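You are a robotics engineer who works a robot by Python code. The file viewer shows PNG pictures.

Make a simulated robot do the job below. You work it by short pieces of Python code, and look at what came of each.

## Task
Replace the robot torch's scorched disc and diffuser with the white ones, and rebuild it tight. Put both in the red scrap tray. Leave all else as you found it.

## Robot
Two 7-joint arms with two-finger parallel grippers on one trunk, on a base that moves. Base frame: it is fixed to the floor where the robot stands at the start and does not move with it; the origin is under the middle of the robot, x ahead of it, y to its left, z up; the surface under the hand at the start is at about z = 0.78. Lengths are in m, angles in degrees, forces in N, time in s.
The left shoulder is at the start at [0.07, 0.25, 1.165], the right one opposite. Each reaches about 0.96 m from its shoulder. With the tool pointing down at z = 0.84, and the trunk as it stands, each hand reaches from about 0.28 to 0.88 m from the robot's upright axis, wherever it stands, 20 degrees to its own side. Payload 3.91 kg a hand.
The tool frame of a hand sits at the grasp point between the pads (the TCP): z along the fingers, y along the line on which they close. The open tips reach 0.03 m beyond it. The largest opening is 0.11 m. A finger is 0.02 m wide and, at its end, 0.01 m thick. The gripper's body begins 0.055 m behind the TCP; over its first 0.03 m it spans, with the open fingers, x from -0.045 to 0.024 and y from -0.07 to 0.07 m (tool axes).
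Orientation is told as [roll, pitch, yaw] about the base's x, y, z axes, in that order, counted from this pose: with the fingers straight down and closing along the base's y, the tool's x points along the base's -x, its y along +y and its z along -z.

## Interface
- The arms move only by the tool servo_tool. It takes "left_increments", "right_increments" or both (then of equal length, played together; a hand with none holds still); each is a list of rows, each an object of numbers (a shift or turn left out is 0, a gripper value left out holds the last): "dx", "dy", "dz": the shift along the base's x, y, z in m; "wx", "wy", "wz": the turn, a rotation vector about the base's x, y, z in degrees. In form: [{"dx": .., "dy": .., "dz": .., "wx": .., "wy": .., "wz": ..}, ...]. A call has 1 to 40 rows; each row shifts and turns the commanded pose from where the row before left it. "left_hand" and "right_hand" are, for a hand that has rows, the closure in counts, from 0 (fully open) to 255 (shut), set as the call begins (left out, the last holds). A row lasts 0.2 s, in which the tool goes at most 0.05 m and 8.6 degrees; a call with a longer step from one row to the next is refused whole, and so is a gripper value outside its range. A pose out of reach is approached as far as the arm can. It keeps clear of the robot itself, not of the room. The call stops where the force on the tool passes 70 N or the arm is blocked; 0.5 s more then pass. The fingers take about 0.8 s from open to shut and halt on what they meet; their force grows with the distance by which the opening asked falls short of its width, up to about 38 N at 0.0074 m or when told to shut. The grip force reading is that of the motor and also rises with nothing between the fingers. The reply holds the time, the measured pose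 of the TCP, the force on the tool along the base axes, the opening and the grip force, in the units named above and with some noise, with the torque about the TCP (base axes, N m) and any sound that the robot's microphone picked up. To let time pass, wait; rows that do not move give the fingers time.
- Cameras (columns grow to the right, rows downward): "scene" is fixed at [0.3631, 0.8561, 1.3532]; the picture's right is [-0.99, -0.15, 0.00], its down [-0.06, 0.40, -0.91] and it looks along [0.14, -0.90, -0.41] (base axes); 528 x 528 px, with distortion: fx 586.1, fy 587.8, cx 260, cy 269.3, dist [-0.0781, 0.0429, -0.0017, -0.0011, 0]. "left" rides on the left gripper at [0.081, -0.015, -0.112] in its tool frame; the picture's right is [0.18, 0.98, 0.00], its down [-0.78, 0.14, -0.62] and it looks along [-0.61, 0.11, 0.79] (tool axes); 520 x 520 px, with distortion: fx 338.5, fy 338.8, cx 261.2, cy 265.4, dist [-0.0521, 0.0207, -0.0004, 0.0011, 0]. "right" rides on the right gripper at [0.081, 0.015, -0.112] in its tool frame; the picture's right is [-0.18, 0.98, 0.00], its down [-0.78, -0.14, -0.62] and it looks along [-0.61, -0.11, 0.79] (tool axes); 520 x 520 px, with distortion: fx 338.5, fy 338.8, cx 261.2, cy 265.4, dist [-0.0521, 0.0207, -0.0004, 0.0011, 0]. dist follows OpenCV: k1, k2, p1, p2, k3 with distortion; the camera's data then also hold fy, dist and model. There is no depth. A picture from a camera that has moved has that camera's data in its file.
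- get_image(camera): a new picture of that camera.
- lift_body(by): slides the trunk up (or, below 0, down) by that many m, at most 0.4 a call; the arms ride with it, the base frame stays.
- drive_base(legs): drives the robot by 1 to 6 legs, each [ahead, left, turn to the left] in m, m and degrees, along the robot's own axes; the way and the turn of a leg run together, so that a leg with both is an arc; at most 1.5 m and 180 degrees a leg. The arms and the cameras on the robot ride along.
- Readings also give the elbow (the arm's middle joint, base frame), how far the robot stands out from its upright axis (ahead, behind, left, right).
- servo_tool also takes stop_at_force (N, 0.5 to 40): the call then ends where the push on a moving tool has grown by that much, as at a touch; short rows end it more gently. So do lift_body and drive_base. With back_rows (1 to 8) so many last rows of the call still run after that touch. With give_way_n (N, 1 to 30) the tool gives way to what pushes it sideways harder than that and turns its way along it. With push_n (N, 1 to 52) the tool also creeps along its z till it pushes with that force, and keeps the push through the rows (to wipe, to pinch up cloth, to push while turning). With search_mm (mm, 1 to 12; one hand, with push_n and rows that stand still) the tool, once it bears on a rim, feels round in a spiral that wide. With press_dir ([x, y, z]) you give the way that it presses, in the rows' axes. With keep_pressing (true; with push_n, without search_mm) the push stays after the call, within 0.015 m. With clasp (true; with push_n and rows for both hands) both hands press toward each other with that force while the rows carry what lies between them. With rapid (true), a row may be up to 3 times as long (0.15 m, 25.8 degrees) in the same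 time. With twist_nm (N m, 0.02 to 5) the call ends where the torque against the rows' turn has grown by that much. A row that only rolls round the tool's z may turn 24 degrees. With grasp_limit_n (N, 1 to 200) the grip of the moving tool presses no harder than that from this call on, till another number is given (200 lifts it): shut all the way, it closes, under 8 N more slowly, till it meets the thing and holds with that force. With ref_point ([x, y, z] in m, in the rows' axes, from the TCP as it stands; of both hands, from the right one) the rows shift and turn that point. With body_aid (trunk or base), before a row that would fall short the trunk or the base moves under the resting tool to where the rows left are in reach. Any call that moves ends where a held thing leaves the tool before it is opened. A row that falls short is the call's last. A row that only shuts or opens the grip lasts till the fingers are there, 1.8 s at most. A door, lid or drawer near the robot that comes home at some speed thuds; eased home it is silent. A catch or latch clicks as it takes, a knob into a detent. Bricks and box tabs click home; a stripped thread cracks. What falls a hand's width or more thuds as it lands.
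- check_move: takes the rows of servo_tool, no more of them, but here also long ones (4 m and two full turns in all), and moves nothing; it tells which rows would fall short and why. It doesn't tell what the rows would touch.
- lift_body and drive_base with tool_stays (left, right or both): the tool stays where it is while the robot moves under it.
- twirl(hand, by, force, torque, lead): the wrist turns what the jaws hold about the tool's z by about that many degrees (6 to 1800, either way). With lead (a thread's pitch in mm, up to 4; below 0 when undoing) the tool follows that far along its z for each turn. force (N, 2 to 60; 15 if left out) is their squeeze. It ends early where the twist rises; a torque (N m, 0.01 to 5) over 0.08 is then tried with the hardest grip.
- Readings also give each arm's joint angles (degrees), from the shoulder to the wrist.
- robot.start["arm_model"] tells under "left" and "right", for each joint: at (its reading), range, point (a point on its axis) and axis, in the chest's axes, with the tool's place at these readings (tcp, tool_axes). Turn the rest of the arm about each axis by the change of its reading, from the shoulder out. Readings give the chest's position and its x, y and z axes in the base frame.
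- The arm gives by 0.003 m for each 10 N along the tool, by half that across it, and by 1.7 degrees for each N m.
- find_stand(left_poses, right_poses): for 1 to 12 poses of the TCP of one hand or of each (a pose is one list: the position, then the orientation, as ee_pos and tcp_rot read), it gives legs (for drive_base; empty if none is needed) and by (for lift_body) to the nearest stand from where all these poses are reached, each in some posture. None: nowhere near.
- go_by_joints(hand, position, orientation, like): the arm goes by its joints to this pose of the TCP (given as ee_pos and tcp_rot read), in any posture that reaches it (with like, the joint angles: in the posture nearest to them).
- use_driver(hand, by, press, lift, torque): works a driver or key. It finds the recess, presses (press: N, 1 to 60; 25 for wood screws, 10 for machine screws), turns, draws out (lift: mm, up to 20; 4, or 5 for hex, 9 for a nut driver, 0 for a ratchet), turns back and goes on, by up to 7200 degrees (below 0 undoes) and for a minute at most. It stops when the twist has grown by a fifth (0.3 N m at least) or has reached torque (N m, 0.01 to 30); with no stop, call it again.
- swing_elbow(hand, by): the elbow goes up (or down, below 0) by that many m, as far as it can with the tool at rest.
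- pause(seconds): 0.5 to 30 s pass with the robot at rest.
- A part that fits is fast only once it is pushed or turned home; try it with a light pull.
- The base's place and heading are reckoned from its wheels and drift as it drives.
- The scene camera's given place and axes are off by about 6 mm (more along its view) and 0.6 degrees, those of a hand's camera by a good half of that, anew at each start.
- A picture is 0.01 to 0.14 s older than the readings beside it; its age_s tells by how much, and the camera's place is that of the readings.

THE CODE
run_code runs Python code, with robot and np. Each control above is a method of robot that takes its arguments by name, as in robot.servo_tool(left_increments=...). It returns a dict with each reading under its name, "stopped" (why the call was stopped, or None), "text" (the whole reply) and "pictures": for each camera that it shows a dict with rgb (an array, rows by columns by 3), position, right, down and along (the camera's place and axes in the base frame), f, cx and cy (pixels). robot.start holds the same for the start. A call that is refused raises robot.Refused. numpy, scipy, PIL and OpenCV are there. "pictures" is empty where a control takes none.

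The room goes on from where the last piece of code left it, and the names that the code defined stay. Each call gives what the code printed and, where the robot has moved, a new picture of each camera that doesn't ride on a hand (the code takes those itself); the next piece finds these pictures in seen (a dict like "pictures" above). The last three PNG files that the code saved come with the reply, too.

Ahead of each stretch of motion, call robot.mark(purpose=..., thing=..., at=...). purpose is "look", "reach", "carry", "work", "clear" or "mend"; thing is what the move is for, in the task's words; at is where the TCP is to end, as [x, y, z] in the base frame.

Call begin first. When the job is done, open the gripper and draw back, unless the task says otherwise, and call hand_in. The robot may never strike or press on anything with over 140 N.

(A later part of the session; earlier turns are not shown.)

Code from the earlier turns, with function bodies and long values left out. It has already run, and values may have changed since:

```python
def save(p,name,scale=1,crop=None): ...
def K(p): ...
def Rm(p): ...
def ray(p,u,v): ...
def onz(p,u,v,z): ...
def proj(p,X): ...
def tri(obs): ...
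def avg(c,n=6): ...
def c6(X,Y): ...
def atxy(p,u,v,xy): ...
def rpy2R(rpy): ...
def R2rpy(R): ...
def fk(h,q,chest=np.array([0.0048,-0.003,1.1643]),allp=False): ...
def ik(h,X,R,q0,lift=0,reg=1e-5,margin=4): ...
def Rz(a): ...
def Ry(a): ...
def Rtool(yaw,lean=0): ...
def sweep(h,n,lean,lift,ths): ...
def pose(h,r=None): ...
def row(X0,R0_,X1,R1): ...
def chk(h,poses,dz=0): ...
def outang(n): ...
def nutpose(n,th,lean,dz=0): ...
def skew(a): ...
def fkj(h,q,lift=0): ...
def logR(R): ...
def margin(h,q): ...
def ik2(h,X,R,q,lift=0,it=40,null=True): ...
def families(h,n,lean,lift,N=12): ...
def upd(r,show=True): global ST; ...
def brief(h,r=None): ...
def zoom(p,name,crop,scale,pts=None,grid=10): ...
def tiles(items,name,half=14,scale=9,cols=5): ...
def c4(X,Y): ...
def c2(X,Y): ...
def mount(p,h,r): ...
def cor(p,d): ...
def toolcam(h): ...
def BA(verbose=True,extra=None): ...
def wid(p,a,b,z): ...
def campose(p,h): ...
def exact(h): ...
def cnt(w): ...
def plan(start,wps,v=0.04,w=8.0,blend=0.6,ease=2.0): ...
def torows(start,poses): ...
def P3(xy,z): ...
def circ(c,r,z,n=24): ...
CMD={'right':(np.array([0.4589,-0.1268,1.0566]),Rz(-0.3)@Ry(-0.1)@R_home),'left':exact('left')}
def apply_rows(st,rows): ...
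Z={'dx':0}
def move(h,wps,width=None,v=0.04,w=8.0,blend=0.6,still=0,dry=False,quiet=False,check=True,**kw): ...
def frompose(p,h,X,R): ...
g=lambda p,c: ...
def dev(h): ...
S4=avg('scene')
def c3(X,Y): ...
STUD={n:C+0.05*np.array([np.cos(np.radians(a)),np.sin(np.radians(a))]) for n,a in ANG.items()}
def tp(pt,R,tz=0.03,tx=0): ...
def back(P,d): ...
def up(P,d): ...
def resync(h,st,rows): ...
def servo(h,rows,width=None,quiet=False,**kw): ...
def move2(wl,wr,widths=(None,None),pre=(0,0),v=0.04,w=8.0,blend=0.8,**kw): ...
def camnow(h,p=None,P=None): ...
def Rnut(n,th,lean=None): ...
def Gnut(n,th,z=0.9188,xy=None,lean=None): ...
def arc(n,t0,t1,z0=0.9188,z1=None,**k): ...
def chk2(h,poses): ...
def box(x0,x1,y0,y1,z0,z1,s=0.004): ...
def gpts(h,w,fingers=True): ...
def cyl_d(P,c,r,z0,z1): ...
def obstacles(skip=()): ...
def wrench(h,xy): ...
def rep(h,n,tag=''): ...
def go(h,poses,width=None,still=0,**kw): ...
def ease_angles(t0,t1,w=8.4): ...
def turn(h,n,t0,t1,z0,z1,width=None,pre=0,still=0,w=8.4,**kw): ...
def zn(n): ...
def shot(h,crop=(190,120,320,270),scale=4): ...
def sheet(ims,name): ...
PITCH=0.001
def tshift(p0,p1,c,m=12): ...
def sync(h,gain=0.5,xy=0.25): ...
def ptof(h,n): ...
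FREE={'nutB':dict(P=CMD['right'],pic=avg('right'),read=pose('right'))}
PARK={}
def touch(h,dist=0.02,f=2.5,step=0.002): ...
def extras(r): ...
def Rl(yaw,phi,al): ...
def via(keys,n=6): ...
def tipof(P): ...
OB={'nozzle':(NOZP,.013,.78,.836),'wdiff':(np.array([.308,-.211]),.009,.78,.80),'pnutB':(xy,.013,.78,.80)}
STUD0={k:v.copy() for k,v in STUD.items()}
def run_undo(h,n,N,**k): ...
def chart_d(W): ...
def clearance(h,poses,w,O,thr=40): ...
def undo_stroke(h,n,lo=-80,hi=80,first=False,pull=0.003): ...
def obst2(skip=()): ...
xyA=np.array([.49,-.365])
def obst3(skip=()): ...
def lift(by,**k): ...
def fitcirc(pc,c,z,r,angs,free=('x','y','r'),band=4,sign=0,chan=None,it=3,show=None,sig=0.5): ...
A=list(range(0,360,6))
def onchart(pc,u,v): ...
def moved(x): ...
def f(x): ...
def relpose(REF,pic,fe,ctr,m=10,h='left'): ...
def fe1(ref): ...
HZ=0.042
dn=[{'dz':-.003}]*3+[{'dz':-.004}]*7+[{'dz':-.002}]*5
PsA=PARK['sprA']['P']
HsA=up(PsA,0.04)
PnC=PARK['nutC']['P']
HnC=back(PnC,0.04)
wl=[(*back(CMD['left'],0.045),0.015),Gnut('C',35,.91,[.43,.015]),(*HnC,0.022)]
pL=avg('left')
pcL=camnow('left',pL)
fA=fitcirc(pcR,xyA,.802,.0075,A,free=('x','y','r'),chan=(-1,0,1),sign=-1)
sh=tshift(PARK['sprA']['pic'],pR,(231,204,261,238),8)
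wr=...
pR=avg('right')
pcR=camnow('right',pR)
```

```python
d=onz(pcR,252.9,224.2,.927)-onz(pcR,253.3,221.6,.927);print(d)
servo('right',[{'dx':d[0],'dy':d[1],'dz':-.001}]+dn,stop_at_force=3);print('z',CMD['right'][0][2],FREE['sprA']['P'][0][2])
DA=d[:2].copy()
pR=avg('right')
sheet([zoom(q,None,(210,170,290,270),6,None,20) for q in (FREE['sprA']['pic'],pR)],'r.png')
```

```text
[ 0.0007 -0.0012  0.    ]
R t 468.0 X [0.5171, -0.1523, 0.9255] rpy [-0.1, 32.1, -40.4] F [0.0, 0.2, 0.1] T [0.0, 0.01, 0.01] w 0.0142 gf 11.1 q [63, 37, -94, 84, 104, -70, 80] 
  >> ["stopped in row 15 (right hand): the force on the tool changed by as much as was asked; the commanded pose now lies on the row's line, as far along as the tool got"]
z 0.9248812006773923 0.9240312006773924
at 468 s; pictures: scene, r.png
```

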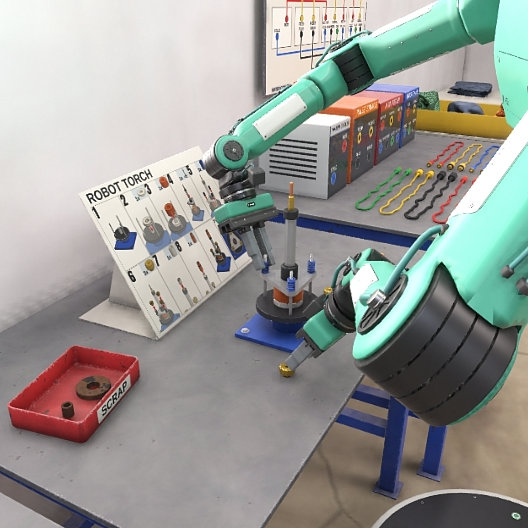

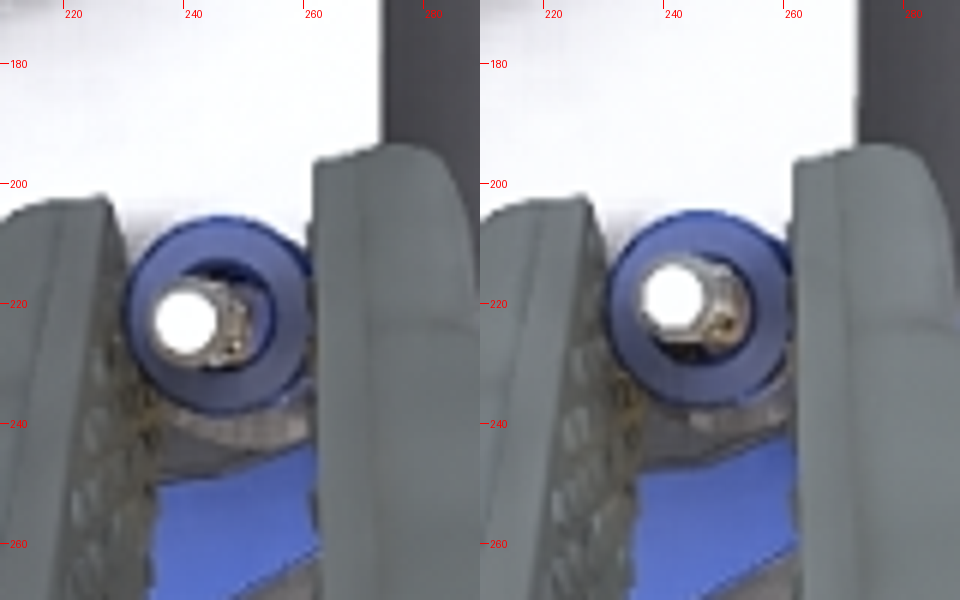

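```python
PnA=PARK['nutA']['P'];HnA=up(PnA,0.035)
robot.mark(purpose='reach',thing='thumb nut of the torch',at=PnA[0].tolist())
wr=[(*back(CMD['right'],0.045),0.015),Gnut('A',-15,.92,[.515,-.25]),up(PnA,.075),(*HnA,0.022)]
pl=plan(CMD['right'],wr,.035);print(clearance('right',pl,.038,obst2()))
servo('right',[Z]*2+torows(CMD['right'],pl),width=0.038);dev('right')
pR=avg('right');pcR=camnow('right',pR)
fA=fitcirc(pcR,PARK['nutA']['xy'],.798,.005,A,free=('x','y','r'),sign=1,band=4,show='r.png');print(fA,PARK['nutA']['xy'])
pp=camnow('right',PARK['nutA']['pic'],PnA)
print('at set-down',fitcirc(pp,PARK['nutA']['xy'],.798,.005,A,free=('x','y','r'),sign=1,band=3))
```

```text
{'tube': 28.1, 'hub': 22.1, 'tip': 25.0, 'plate': 8.2, 'sprA': 10.8, 'studA': 15.6, 'pnutA': 18.9, 'table': 37.5}
R t 471.4 X [0.4956, -0.301, 0.849] rpy [-0.5, 32.0, -30.4] F [-0.5, 0.3, 0.2] T [-0.02, 0.04, -0.03] w 0.0384 gf 0.0 q [56, 44, -94, 74, 102, -74, 53] 
   cmd [ 0.4966 -0.3017  0.8483] [ -0.  32. -30.] read-cmd [-1.   0.7  0.7] cam-cmd [0.2 1.  1.6] rot [-0.37  0.21 -0.14] [-0.28  0.12 -0.22]
(array([ 0.4858, -0.2958,  0.798 ,  0.0053]), 0.09) [ 0.485 -0.295]
at set-down (array([ 0.4851, -0.2953,  0.798 ,  0.0054]), 0.09)
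at 471 s; pictures: scene, r.png
```

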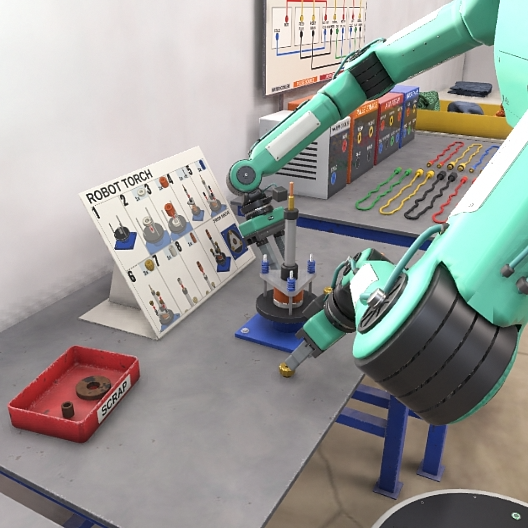

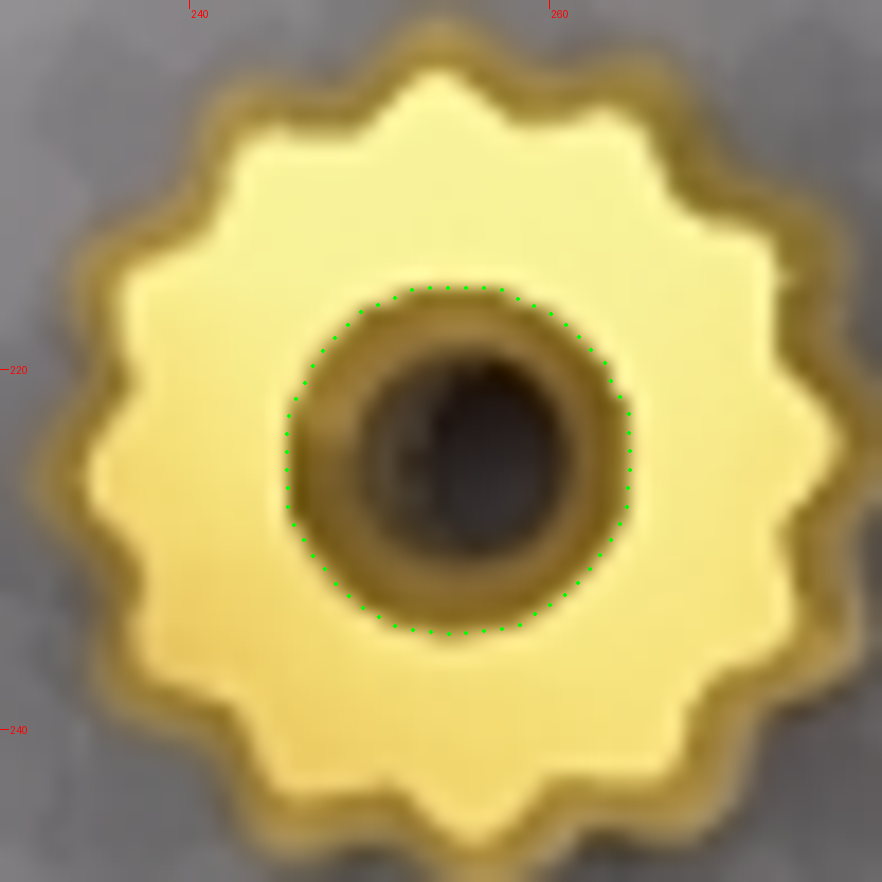

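```python
CMD['right']=(CMD['right'][0]+np.array([-.0006,.0006,.0005]),CMD['right'][1])
move('right',[(*up(PnA,.0003),0.014)])
servo('right',[Z]*3,width=0,grasp_limit_n=200)
pR=avg('right');sh=tshift(PARK['nutA']['pic'],pR,(228,200,266,245),8);print(sh);assert np.abs(sh[:2]).max()<2.5
OB.pop('pnutA')
robot.mark(purpose='carry',thing='thumb nut of the torch',at=Gnut('A',80,.922)[0].tolist())
wr=[(*up(CMD['right'],0.03),0.02),Gnut('A',15,.94,[.50,-.275]),Gnut('A',55,.965,[.525,-.18]),Gnut('A',80,.952),(*Gnut('A',80,.937),0.008)]
print(clearance('right',plan(CMD['right'],wr,.035),.025,obst2()))
move('right',wr,v=0.035)
pR=avg('right');pcR=camnow('right',pR)
zoom(pR,'r.png',(210,180,290,260),10,proj(pcR,circ(STUD['A'],.002,.9265,8)),20)
print('bolt',tshift(FREE['nutA']['pic'],pR,(222,151,247,176),14))
```

```text
R t 472.6 X [0.4963, -0.3001, 0.8138] rpy [-0.4, 32.0, -30.4] F [0.0, -0.4, -0.1] T [-0.02, -0.01, 0.01] w 0.0384 gf 0.0 q [54, 41, -96, 68, 103, -72, 50] 
   cmd [ 0.4966 -0.3017  0.8136] [ -0.  32. -30.] read-cmd [-0.3  1.6  0.2] cam-cmd [-0.1  0.5  1.6] rot [-0.29  0.17 -0.19] [-0.23 -0.01 -0.25]
R t 473.6 X [0.4967, -0.3022, 0.8139] rpy [-0.4, 32.0, -30.4] F [-0.1, -0.3, -0.5] T [-0.02, -0.04, 0.04] w 0.0242 gf 38.4 q [54, 41, -96, 68, 103, -72, 50] 
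[0.45 0.73 0.98]
{'tube': 8.9, 'hub': 23.5, 'collar': 16.3, 'tip': 25.5, 'sprA': 21.2, 'studA': 12.0, 'table': 7.4}
R t 478.3 X [0.5139, -0.133, 0.9646] rpy [0.0, 32.1, 59.8] F [-0.2, 0.2, -0.6] T [0.01, -0.03, -0.02] w 0.0242 gf 37.8 q [74, 19, -107, 86, 82, -99, 12] 
   cmd [ 0.5127 -0.1315  0.964 ] [ 0. 32. 60.] read-cmd [ 1.2 -1.5  0.6] cam-cmd [-0.6 -1.   1.1] rot [-0.09  0.05 -0.2 ] [-0.08 -0.05 -0.21]
bolt [3.02 2.11 0.93]
at 478 s; pictures: scene, r.png
```

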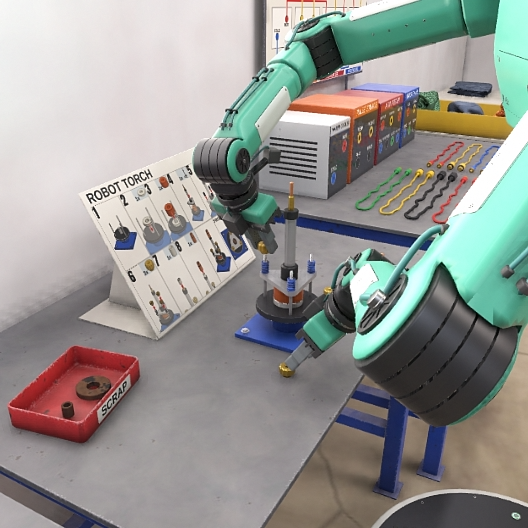

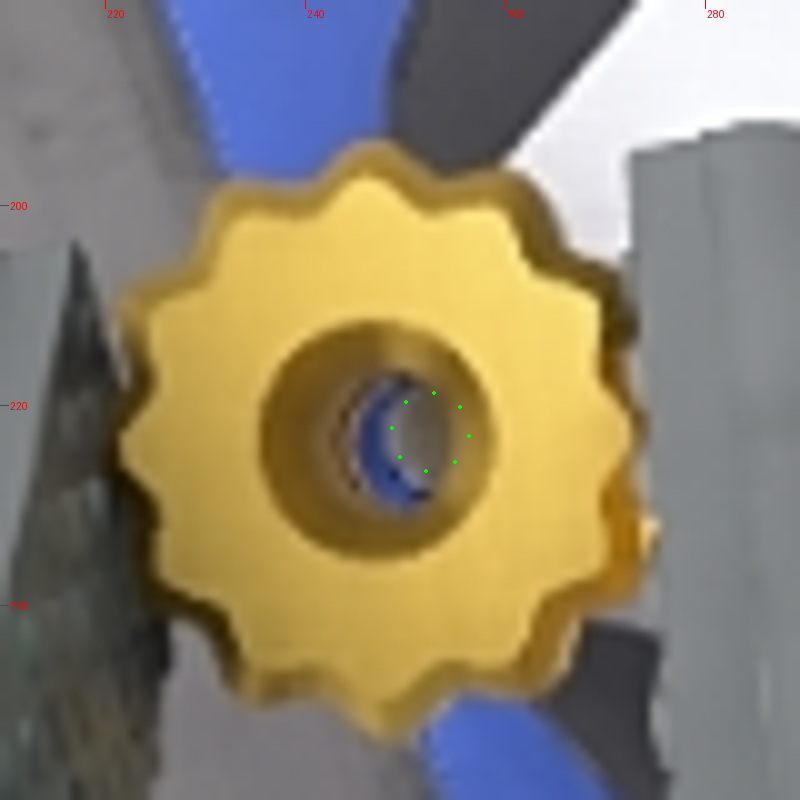

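```python
d=onz(pcR,254.1,222.6,.9265)-onz(pcR,252.6,223.4,.9265);print(d)
STUD['A']=STUD['A']+d[:2]
servo('right',[{'dx':d[0],'dy':d[1],'dz':-.001}]+[{'dz':-.002}]*10,stop_at_force=3);print(ptof('right','A'));rep('right','A')
pR=avg('right')
sheet([zoom(q,None,(210,180,290,260),7,None,20) for q in (FREE['nutA']['pic'],pR)],'r.png')
zoom(avg('scene'),'s.png',(240,220,340,320),8)
```

```text
[-0.0009  0.0002  0.    ]
R t 480.8 X [0.5126, -0.1321, 0.9489] rpy [0.0, 32.1, 59.8] F [-0.8, -0.6, -0.3] T [-0.04, 0.02, 0.01] w 0.0242 gf 37.6 q [73, 18, -108, 84, 81, -98, 11] 
  >> ["stopped in row 10 (right hand): the force on the tool changed by as much as was asked; the commanded pose now lies on the row's line, as far along as the tool got"]
[ 0.5051 -0.1429  0.9224]
 t 480.8 F [-0.8 -0.6 -0.3] Tnut [-0.03  0.    0.02] w 0.0242 gf 37.6 dX [ 0.8 -0.7 -0.6] dR [-0.1  0.1 -0.2] q [73, 18, -108, 84, 81, -98, 11]
at 481 s; pictures: scene, r.png, s.png
```

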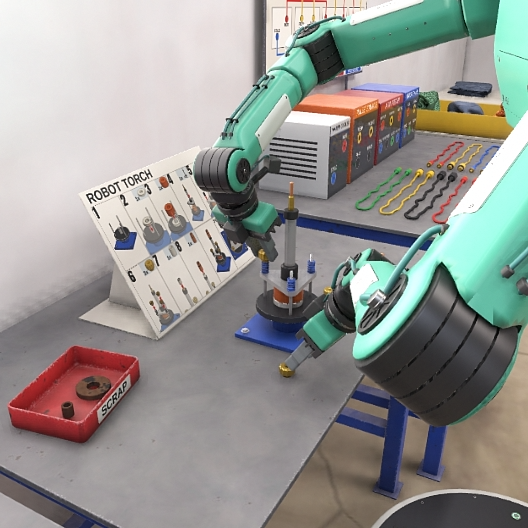

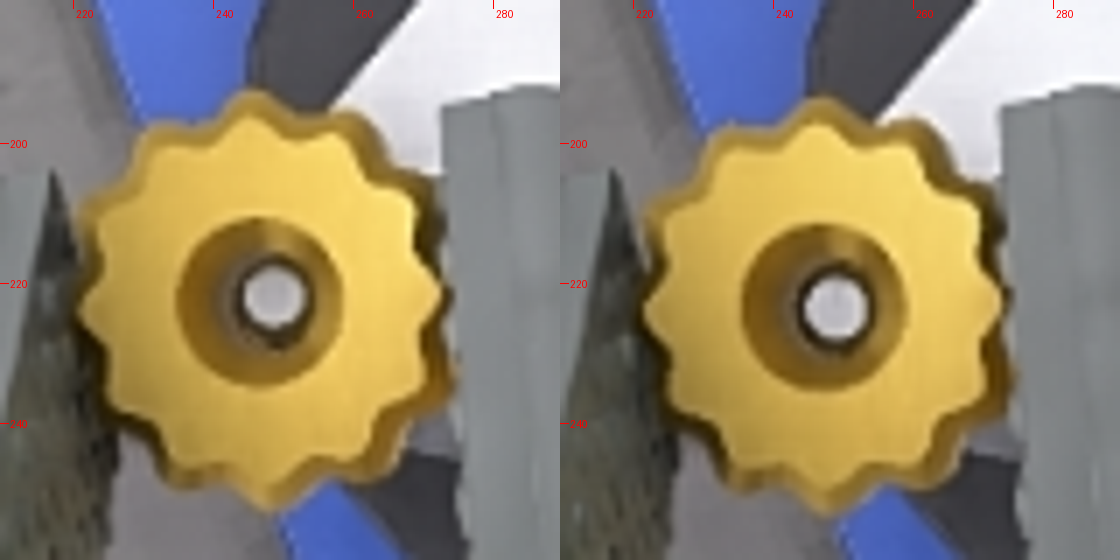

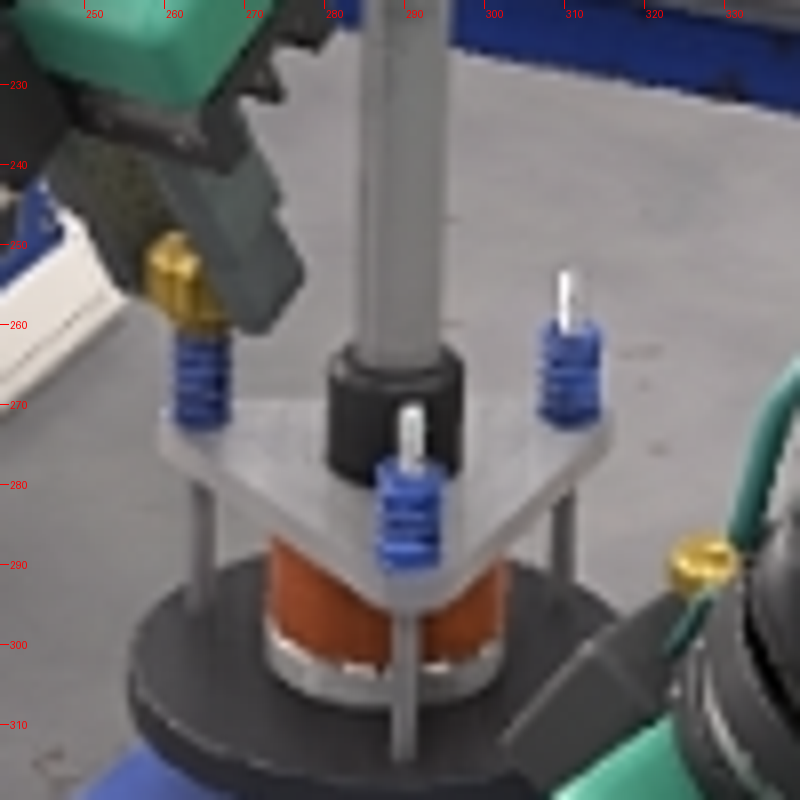

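```python
robot.mark(purpose='work',thing='thumb nut of the torch',at=Gnut('A',-80,.921)[0].tolist())
TS={}
z0=ptof('right','A')[2];TS['A']=dict(z=z0,turned=0)
a,s=ease_angles(80,-80)
poses=[Gnut('A',t,z0-0.0012*min(1,f*8+.3)-0.0012*f) for t,f in zip(a,s)]
r=go('right',poses,still=2,twist_nm=0.3);rep('right','A','end');TS['A']['turned']=160
if not r['stopped']:
    servo('right',[{'dz':.002},{'dz':.0015},Z,Z],quiet=True);rep('right','A','pull')
pR=avg('right');zoom(pR,'r.png',(210,180,290,260),7,None,20)
zoom(avg('scene'),'s.png',(240,220,340,320),8)
```

```text
end t 485.6 F [0.1 2.2 5.2] Tnut [ 0.03 -0.23  0.02] w 0.0242 gf 38.0 dX [1.1 0.9 2.6] dR [ 0.3 -0.1 -0.3] q [56, 51, -89, 106, 77, -42, 151]
pull t 486.5 F [ 1.5  3.  -4.4] Tnut [ 0.15 -0.27  0.05] w 0.0242 gf 38.3 dX [ 1.2  0.9 -0.8] dR [ 0.2 -0.1 -0.3] q [56, 51, -89, 106, 76, -42, 151]
at 487 s; pictures: scene, r.png, s.png
```

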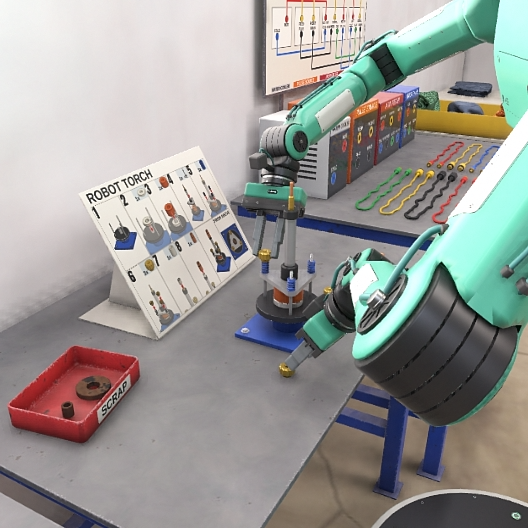

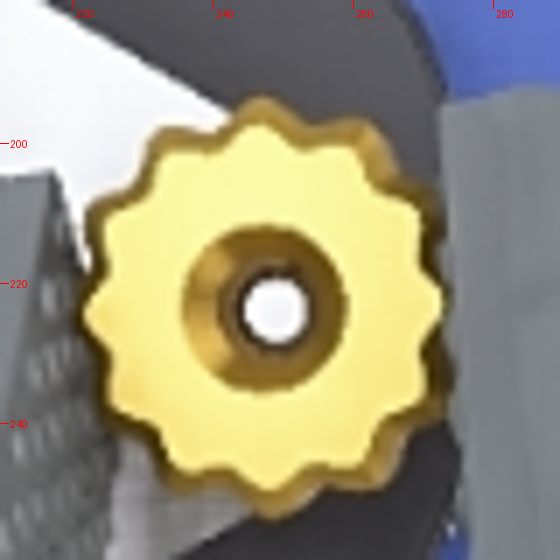

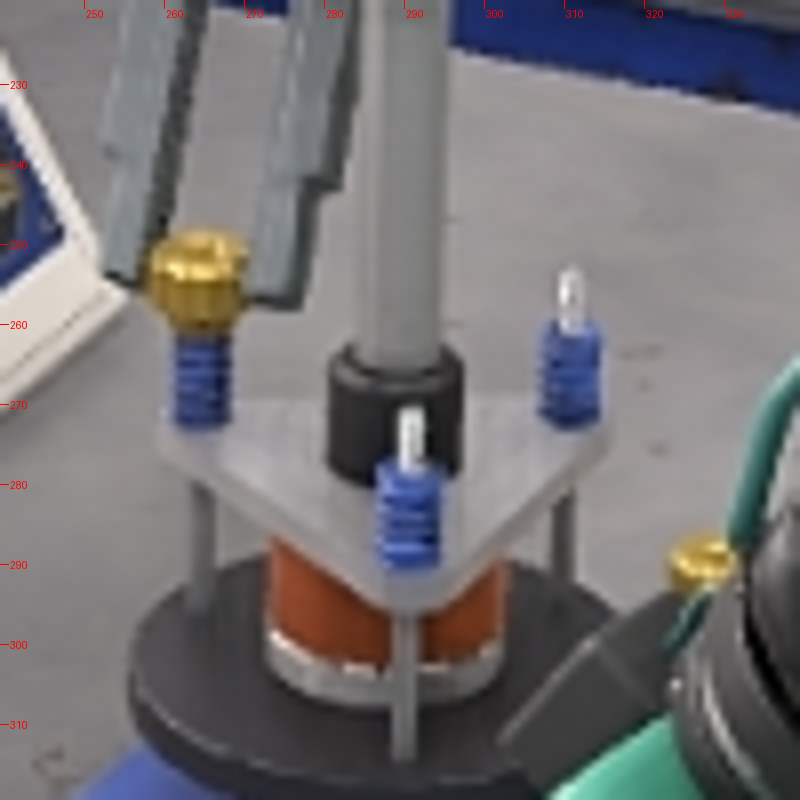

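```python
TH={}
def zt(n): return TS[n]['z']-PITCH*TS[n]['turned']/360
def th_now(h,n):
    R0_=Rnut(n,0);Rr=CMD[h][1]@R0_.T;return np.degrees(np.arctan2(Rr[1,0],Rr[0,0]))
def do_stroke(h,n,hi=80,lo=-80,tw=0.22,dzend=0.0,w=8.4):
    z=zt(n)
    turn(h,n,th_now(h,n),hi,ptof(h,n)[2],z,width=0.035,pre=1)
    d=sync(h,0.4,0.0)
    servo(h,torows(CMD[h],[Gnut(n,hi,z)])+[Z],width=0,quiet=True,grasp_limit_n=200);print('sync',(d*1e3).round(1),end='');rep(h,n,' grip')
    r=turn(h,n,hi,lo,z,z-PITCH*(hi-lo)/360+dzend,twist_nm=tw,w=w)
    TS[n]['turned']+=hi-th_now(h,n);rep(h,n,'end %d'%TS[n]['turned'])
    return r
STUD['A']=STUD['A']+np.array([.0001,.0002])
for k in range(5):
    r=do_stroke('right','A',dzend=-.0005)
    if r['stopped']: break
zoom(avg('scene'),'s.png',(240,220,340,320),8)
```

```text
sync [-0.1  0.7 -2.2] grip t 492.8 F [ 3.   0.4 -0.4] Tnut [-0.03  0.02 -0.04] w 0.026 gf 38.2 dX [-0.5 -0.4 -1.9] dR [-0.  -0.3 -0.1] q [73, 18, -108, 85, 80, -97, 12]
end 319 t 497.5 F [1.8 2.  0. ] Tnut [-0.12 -0.13  0.07] w 0.026 gf 38.0 dX [ 1.8  0.8 -1.1] dR [-0.1  0.2 -0.5] q [56, 51, -89, 106, 76, -43, 152]
sync [ 0.3 -0.  -0.3] grip t 503.9 F [ 0.5 -0.4  1.1] Tnut [0.04 0.01 0.04] w 0.0244 gf 37.5 dX [ 1.  -0.2 -0.2] dR [-0.1 -0.  -0.4] q [72, 18, -107, 84, 80, -98, 11]
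end 479 t 508.6 F [1.9 4.4 0.4] Tnut [-0.23 -0.07  0.  ] w 0.0244 gf 37.6 dX [1.2 0.6 1.2] dR [ 0.3 -0.1 -0.3] q [56, 51, -90, 106, 77, -42, 151]
sync [ 0.   0.6 -0.5] grip t 515.2 F [ 2.1 -1.6  0.2] Tnut [ 0.01  0.03 -0.02] w 0.0259 gf 38.1 dX [1.6 0.1 0.3] dR [-0.3 -0.  -0.3] q [73, 18, -108, 84, 81, -98, 11]
end 639 t 519.9 F [ 2.7  2.6 -0.6] Tnut [-0.1  -0.06 -0.03] w 0.0259 gf 38.6 dX [1.6 1.  0.5] dR [ 0.   0.3 -0.2] q [56, 51, -90, 106, 77, -42, 152]
sync [ 0.6 -0.1  1. ] grip t 525.8 F [ 2.6 -0.5  2.4] Tnut [ 0.04 -0.11 -0.01] w 0.024 gf 37.8 dX [1.4 0.6 0.5] dR [-0.1 -0.3 -0.3] q [73, 18, -108, 84, 81, -97, 12]
end 799 t 530.5 F [2.7 1.7 0.9] Tnut [-0.12 -0.05  0.03] w 0.024 gf 38.1 dX [ 0.4 -1.2  2. ] dR [ 0.2  0.3 -0.5] q [57, 51, -91, 106, 77, -42, 152]
sync [ 0.3 -0.2 -0.3] grip t 536.4 F [2.4 0.  0.3] Tnut [ 0.01 -0.01 -0.01] w 0.026 gf 38.4 dX [ 0.9  0.1 -0.7] dR [ 0.1 -0.2 -0.4] q [73, 18, -108, 85, 81, -97, 12]
end 959 t 541.1 F [ 3.4  1.9 -0.1] Tnut [-0.13 -0.05  0.02] w 0.026 gf 38.0 dX [1.1 0.1 0.6] dR [-0.3  0.1 -0.5] q [57, 51, -91, 106, 76, -42, 152]
at 541 s; pictures: scene, s.png
```

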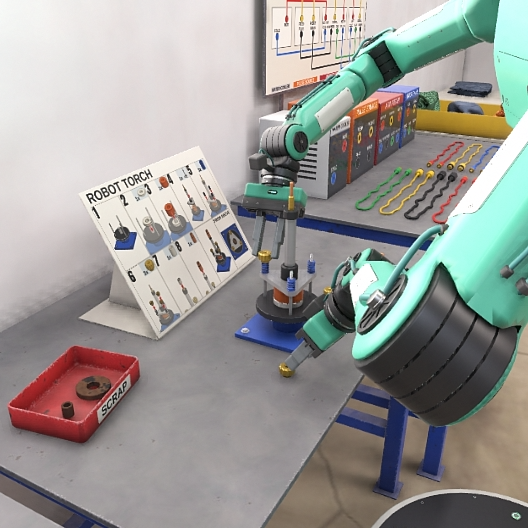

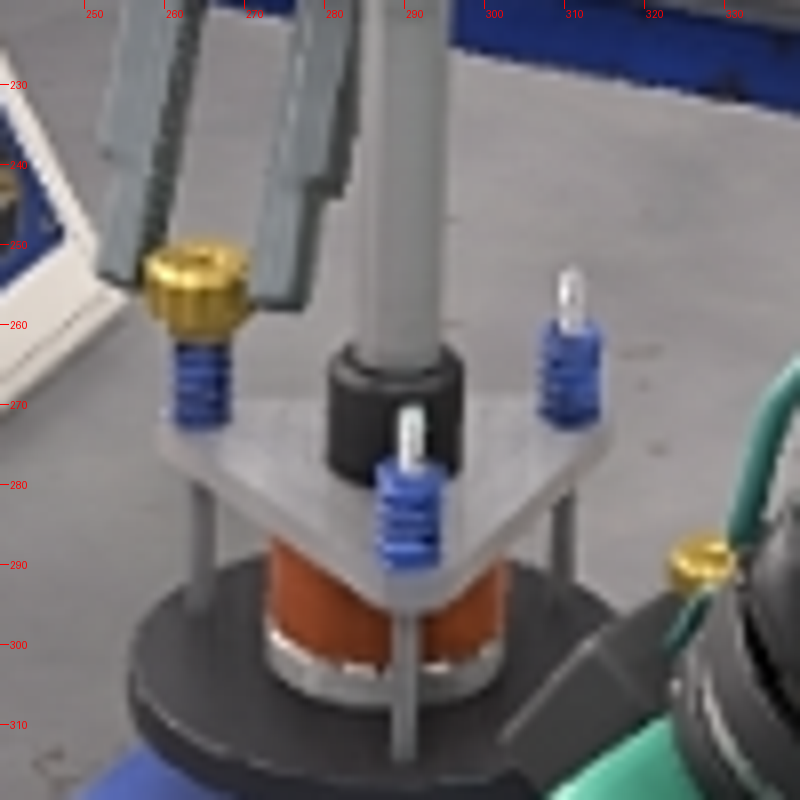

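```python
STUD['A']=STUD['A']+np.array([.00035,.0001])
r=do_stroke('right','A',dzend=-.0005,tw=0.25,w=6)
print(th_now('right','A'))
```

```text
sync [-0.7  0.2 -0. ] grip t 547.1 F [ 1.2 -1.3 -1.1] Tnut [ 0.02  0.   -0.02] w 0.0248 gf 37.9 dX [-0.2 -0.1 -0.8] dR [-0.2  0.  -0.3] q [73, 18, -108, 84, 82, -97, 12]
end 1119 t 553.2 F [-0.3  1.4 -0.2] Tnut [-0.06 -0.02  0.02] w 0.0243 gf 37.7 dX [1.2 0.2 1.8] dR [ 0.1 -0.  -0.3] q [58, 51, -92, 106, 77, -41, 152]
-79.99999999999993
at 553 s; pictures: scene
```

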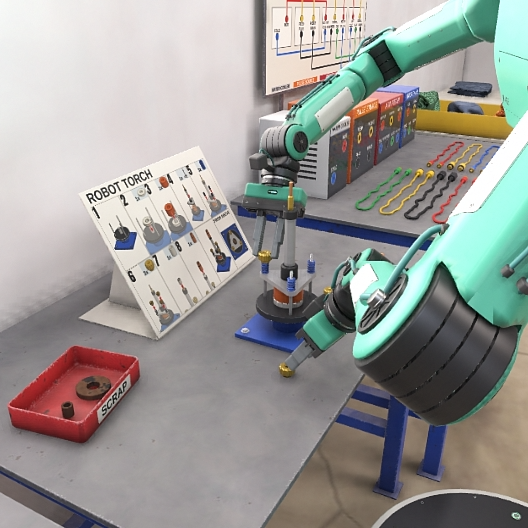

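```python
r=do_stroke('right','A',dzend=-.0005,tw=0.25,w=5)
print(th_now('right','A'))
s=avg('scene');sheet([zoom(S4,None,(250,240,330,310),8),zoom(s,None,(250,240,330,310),8)],'s.png')
```

```text
sync [0.5 0.3 2.2] grip t 559.2 F [ 0.7 -0.6  0.2] Tnut [ 0.03  0.   -0.03] w 0.0259 gf 37.6 dX [ 0.6 -1.6  1.4] dR [ 0.  -0.  -0.3] q [74, 18, -109, 84, 82, -97, 12]
end 1279 t 566.3 F [-0.6  3.4 -0.6] Tnut [ 0.09 -0.    0.01] w 0.0259 gf 37.5 dX [2.  0.3 1.2] dR [ 0.3  0.  -0. ] q [58, 51, -92, 106, 78, -41, 151]
-79.9999999999999
at 566 s; pictures: scene, s.png
```

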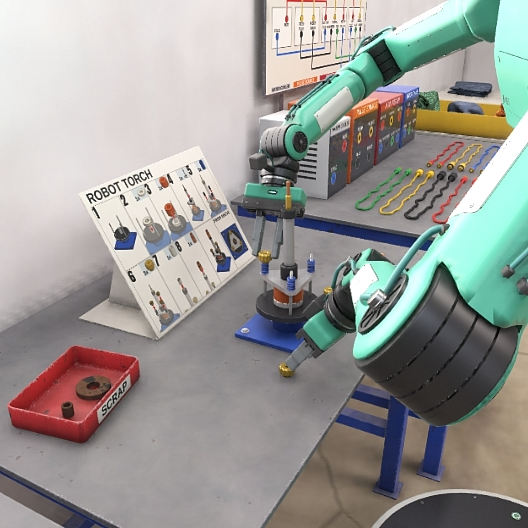

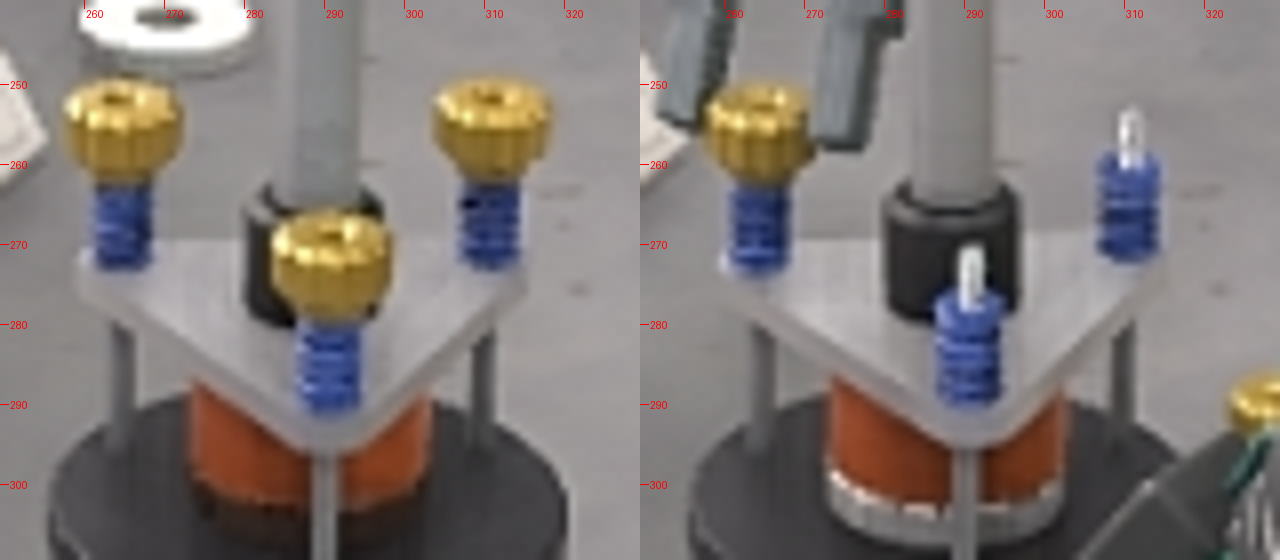

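```python
def edges_u(p,v0,v1,u0,u1,chan):
    img=p['rgb'].astype(float)@np.array(chan,float);out=[]
    for v in range(v0,v1):
        s=img[v,u0:u1];w=np.clip(s-0.5*(s.max()+np.median(s)),0,None)
        out.append((w*np.arange(u0,u1)).sum()/w.sum())
    return float(np.mean(out))
def tilt_scene(p):
    t=edges_u(p,184,194,280,300,(1,-.3,-.7));g=edges_u(p,197,207,280,300,(.6,.4,-1))
    return round(t,2),round(g,2)
print('orig',tilt_scene(S4),'now',tilt_scene(s))
SA=s
robot.mark(purpose='mend',thing='thumb nut of the torch',at=Gnut('A',80,.919)[0].tolist())
z=ptof('right','A')[2]
turn('right','A',-80,80,z,z+.0005+.0005);TS['A']['turned']-=160;rep('right','A','back')
s=avg('scene',8);print(tilt_scene(s))
sheet([zoom(q,None,(250,170,330,310),6) for q in (S4,SA,s)],'s.png')
```

```text
orig (290.86, 290.09) now (287.76, 287.87)
back t 570.9 F [-1.1  0.7 -2.3] Tnut [ 0.01 -0.06 -0.02] w 0.0259 gf 38.3 dX [ 1.3 -0.3  2.8] dR [ 0.2 -0.1 -0.2] q [74, 18, -109, 85, 82, -96, 12]
(290.52, 290.28)
at 571 s; pictures: scene, s.png
```

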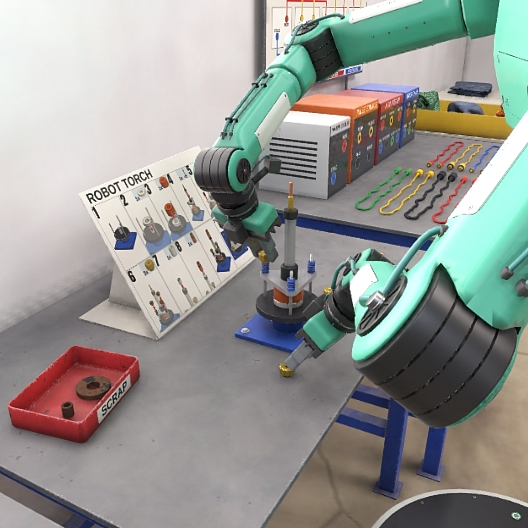

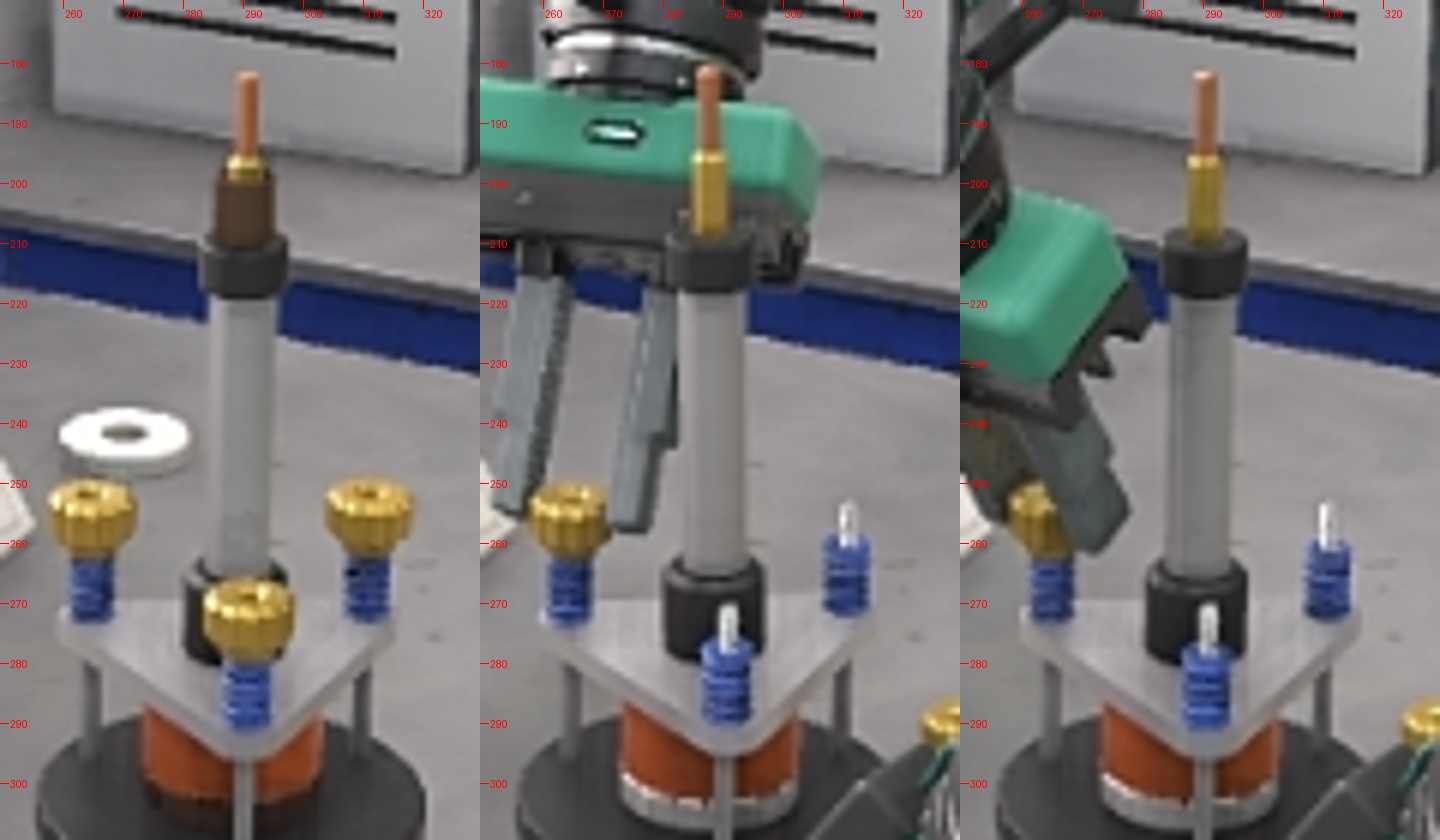

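```python
PnB=PARK['nutB']['P'];HnB=back(PnB,0.04)
def obst4(skip=()):
    O=obst2();O['nutA']=(STUD0['A'],.0135,.91,.931)
    return {k:v for k,v in O.items() if k not in skip}
CMD['right']=up(CMD['right'],0.001)
P=back(CMD['right'],0.04)
wr=[(*P,0.015)]+via([(tipof(P),60,60,32),([.545,-.17,.97],60,10,22),([.49,-.28,.95],80,-60,24),(tipof(back(PnB,.09)),105,-75,35)])+[(*HnB,0.022)]
pl=plan(CMD['right'],wr,.035);print(len(pl),clearance('right',pl,.038,obst4()));print(chk2('right',pl))
```

```text
19 {'tube': 5.4, 'hub': 10.3, 'collar': 19.3, 'tip': 17.1, 'plate': 30.8, 'sprA': 14.5, 'studA': 16.0, 'studC': 39.5, 'pnutB': 25.0, 'nutA': 3.8, 'table': 34.6}
every row is in reach
at 571 s; pictures: scene
```

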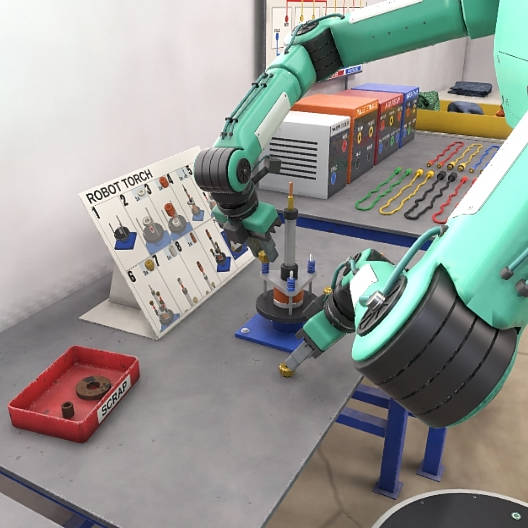

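```python
robot.mark(purpose='reach',thing='second and third thumb nuts of the torch',at=PnC[0].tolist())
CMD['left']=(CMD['left'][0]+np.array([-.0003,0,-.0006]),CMD['left'][1])
move2([(*up(PnC,.0003),0.014)],wr,widths=(None,0.036),pre=(12,2),v=0.035,blend=0.6)
pL=avg('left');print('before grip',tshift(PARK['nutC']['pic'],pL,(250,200,284,240),8))
servo('left',[Z]*3,width=0,grasp_limit_n=200)
pL=avg('left');sh=tshift(PARK['nutC']['pic'],pL,(248,200,286,240),8);print(sh)
sheet([zoom(q,None,(220,170,310,260),6,None,20) for q in (PARK['nutC']['pic'],pL)],'l.png')
pR=avg('right');zoom(pR,'r.png',(180,80,320,260),5,proj(camnow('right',pR),circ(PARK['nutB']['xy'],.013,.798,12)),20)
print(tilt_scene(avg('scene',8)))
```

```text
L t 576.3 X [0.4309, 0.0351, 0.815] rpy [-0.5, -34.9, -29.8] F [0.0, -0.3, 0.6] T [0.02, 0.01, 0.03] w 0.0375 gf 0.0 q [39, 30, -98, 102, 2, -54, 71] 
   cmd [0.4322 0.0324 0.8133] [ -0. -35. -30.] read-cmd [-1.3  2.7  1.7] cam-cmd [-0.9  3.   1.2] rot [-0.31  0.29 -0.09] [-0.09  0.29  0.08]
R t 576.3 X [0.3952, -0.3114, 0.849] rpy [0.3, -35.2, 104.6] F [0.4, -0.2, 0.9] T [0.01, -0.02, -0.03] w 0.0355 gf 0.2 q [43, 63, -90, 96, 107, -44, -94] 
   cmd [ 0.3948 -0.3114  0.8449] [  0. -35. 105.] read-cmd [0.4 0.  4.1] cam-cmd [0.5 1.3 2.5] rot [ 0.13  0.29 -0.23] [ 0.06  0.31 -0.15]
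before grip [-0.19 -3.02  0.99]
L t 577.3 X [0.4311, 0.0331, 0.8145] rpy [-0.5, -34.8, -29.8] F [0.7, -0.3, 0.6] T [0.01, 0.03, -0.01] w 0.0258 gf 37.8 q [39, 30, -98, 102, 2, -54, 71] 
[-0.19 -1.69  0.99]
(290.57, 290.12)
at 577 s; pictures: scene, l.png, r.png
```

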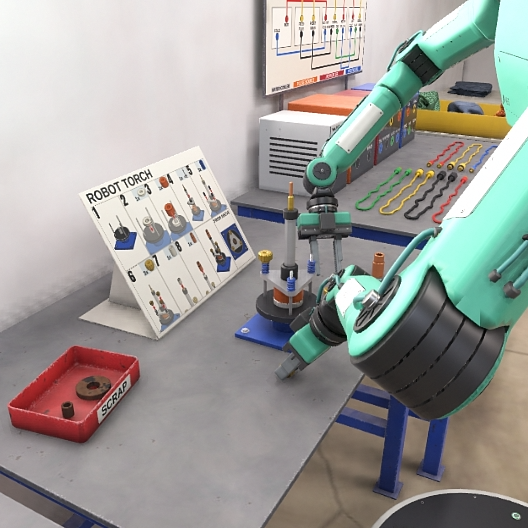

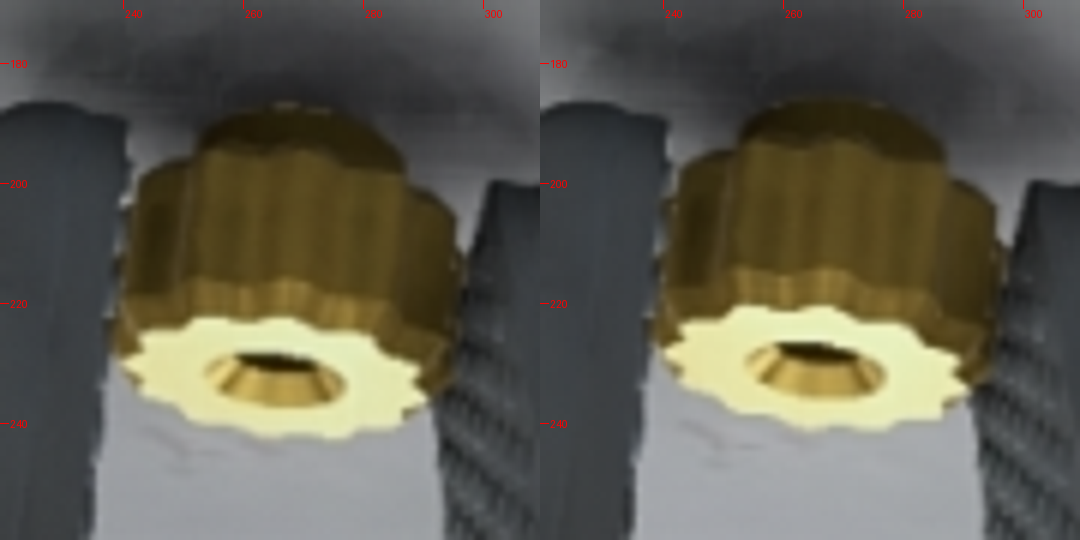

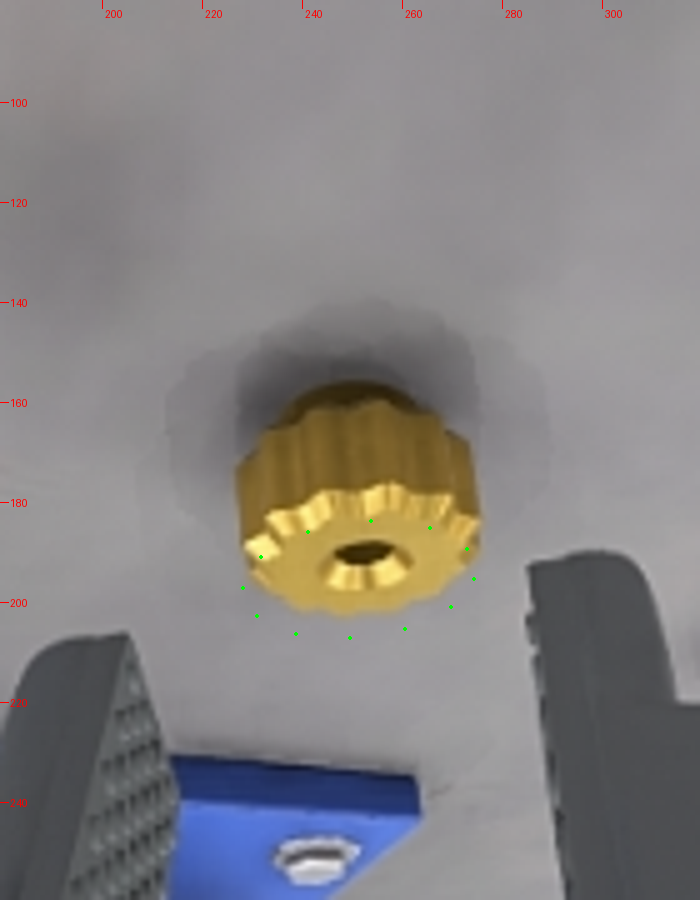

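```python
CMD['left']=up(CMD['left'],0.0008);CMD['right']=(CMD['right'][0]+np.array([.0002,.0002,.0031]),CMD['right'][1])
OB.pop('pnutC')
robot.mark(purpose='carry',thing='second thumb nut of the torch',at=Gnut('C',80,.922)[0].tolist())
wl=[(*up(CMD['left'],0.03),0.02),Gnut('C',62,.945,[.445,-.01]),Gnut('C',80,.953),(*Gnut('C',80,.938),0.008)]
print(clearance('left',plan(CMD['left'],wl,.035),.026,obst4()))
move('left',wl,v=0.035)
pL=avg('left');pcL=camnow('left',pL);L30=pL
zoom(pL,'l.png',(190,60,350,260),5,proj(pcL,circ(STUD['C'],.002,.9265,8)+circ(STUD['C'],.0075,.912,12)+circ(STUD['C'],.013,.938+.011,12)),20)
save(pL,'a.png',2);save(FREE['nutC']['pic'],'b.png',2)
```

```text
{'tube': 9.3, 'hub': 23.8, 'collar': 20.1, 'tip': 17.9, 'sprC': 21.9, 'studC': 12.7, 'table': 8.3}
L t 580.1 X [0.4364, -0.077, 0.9629] rpy [-0.2, -35.0, 0.2] F [-0.2, 0.0, -0.7] T [0.0, 0.02, -0.01] w 0.0258 gf 37.9 q [41, 9, -88, 107, 6, -98, 89] 
   cmd [ 0.4376 -0.0779  0.9643] [ -0. -35.  -0.] read-cmd [-1.2  0.9 -1.4] cam-cmd [-0.1  2.7 -1.5] rot [-0.16 -0.    0.09] [-0.28 -0.03 -0.12]
at 580 s; pictures: scene, l.png, a.png, b.png
```

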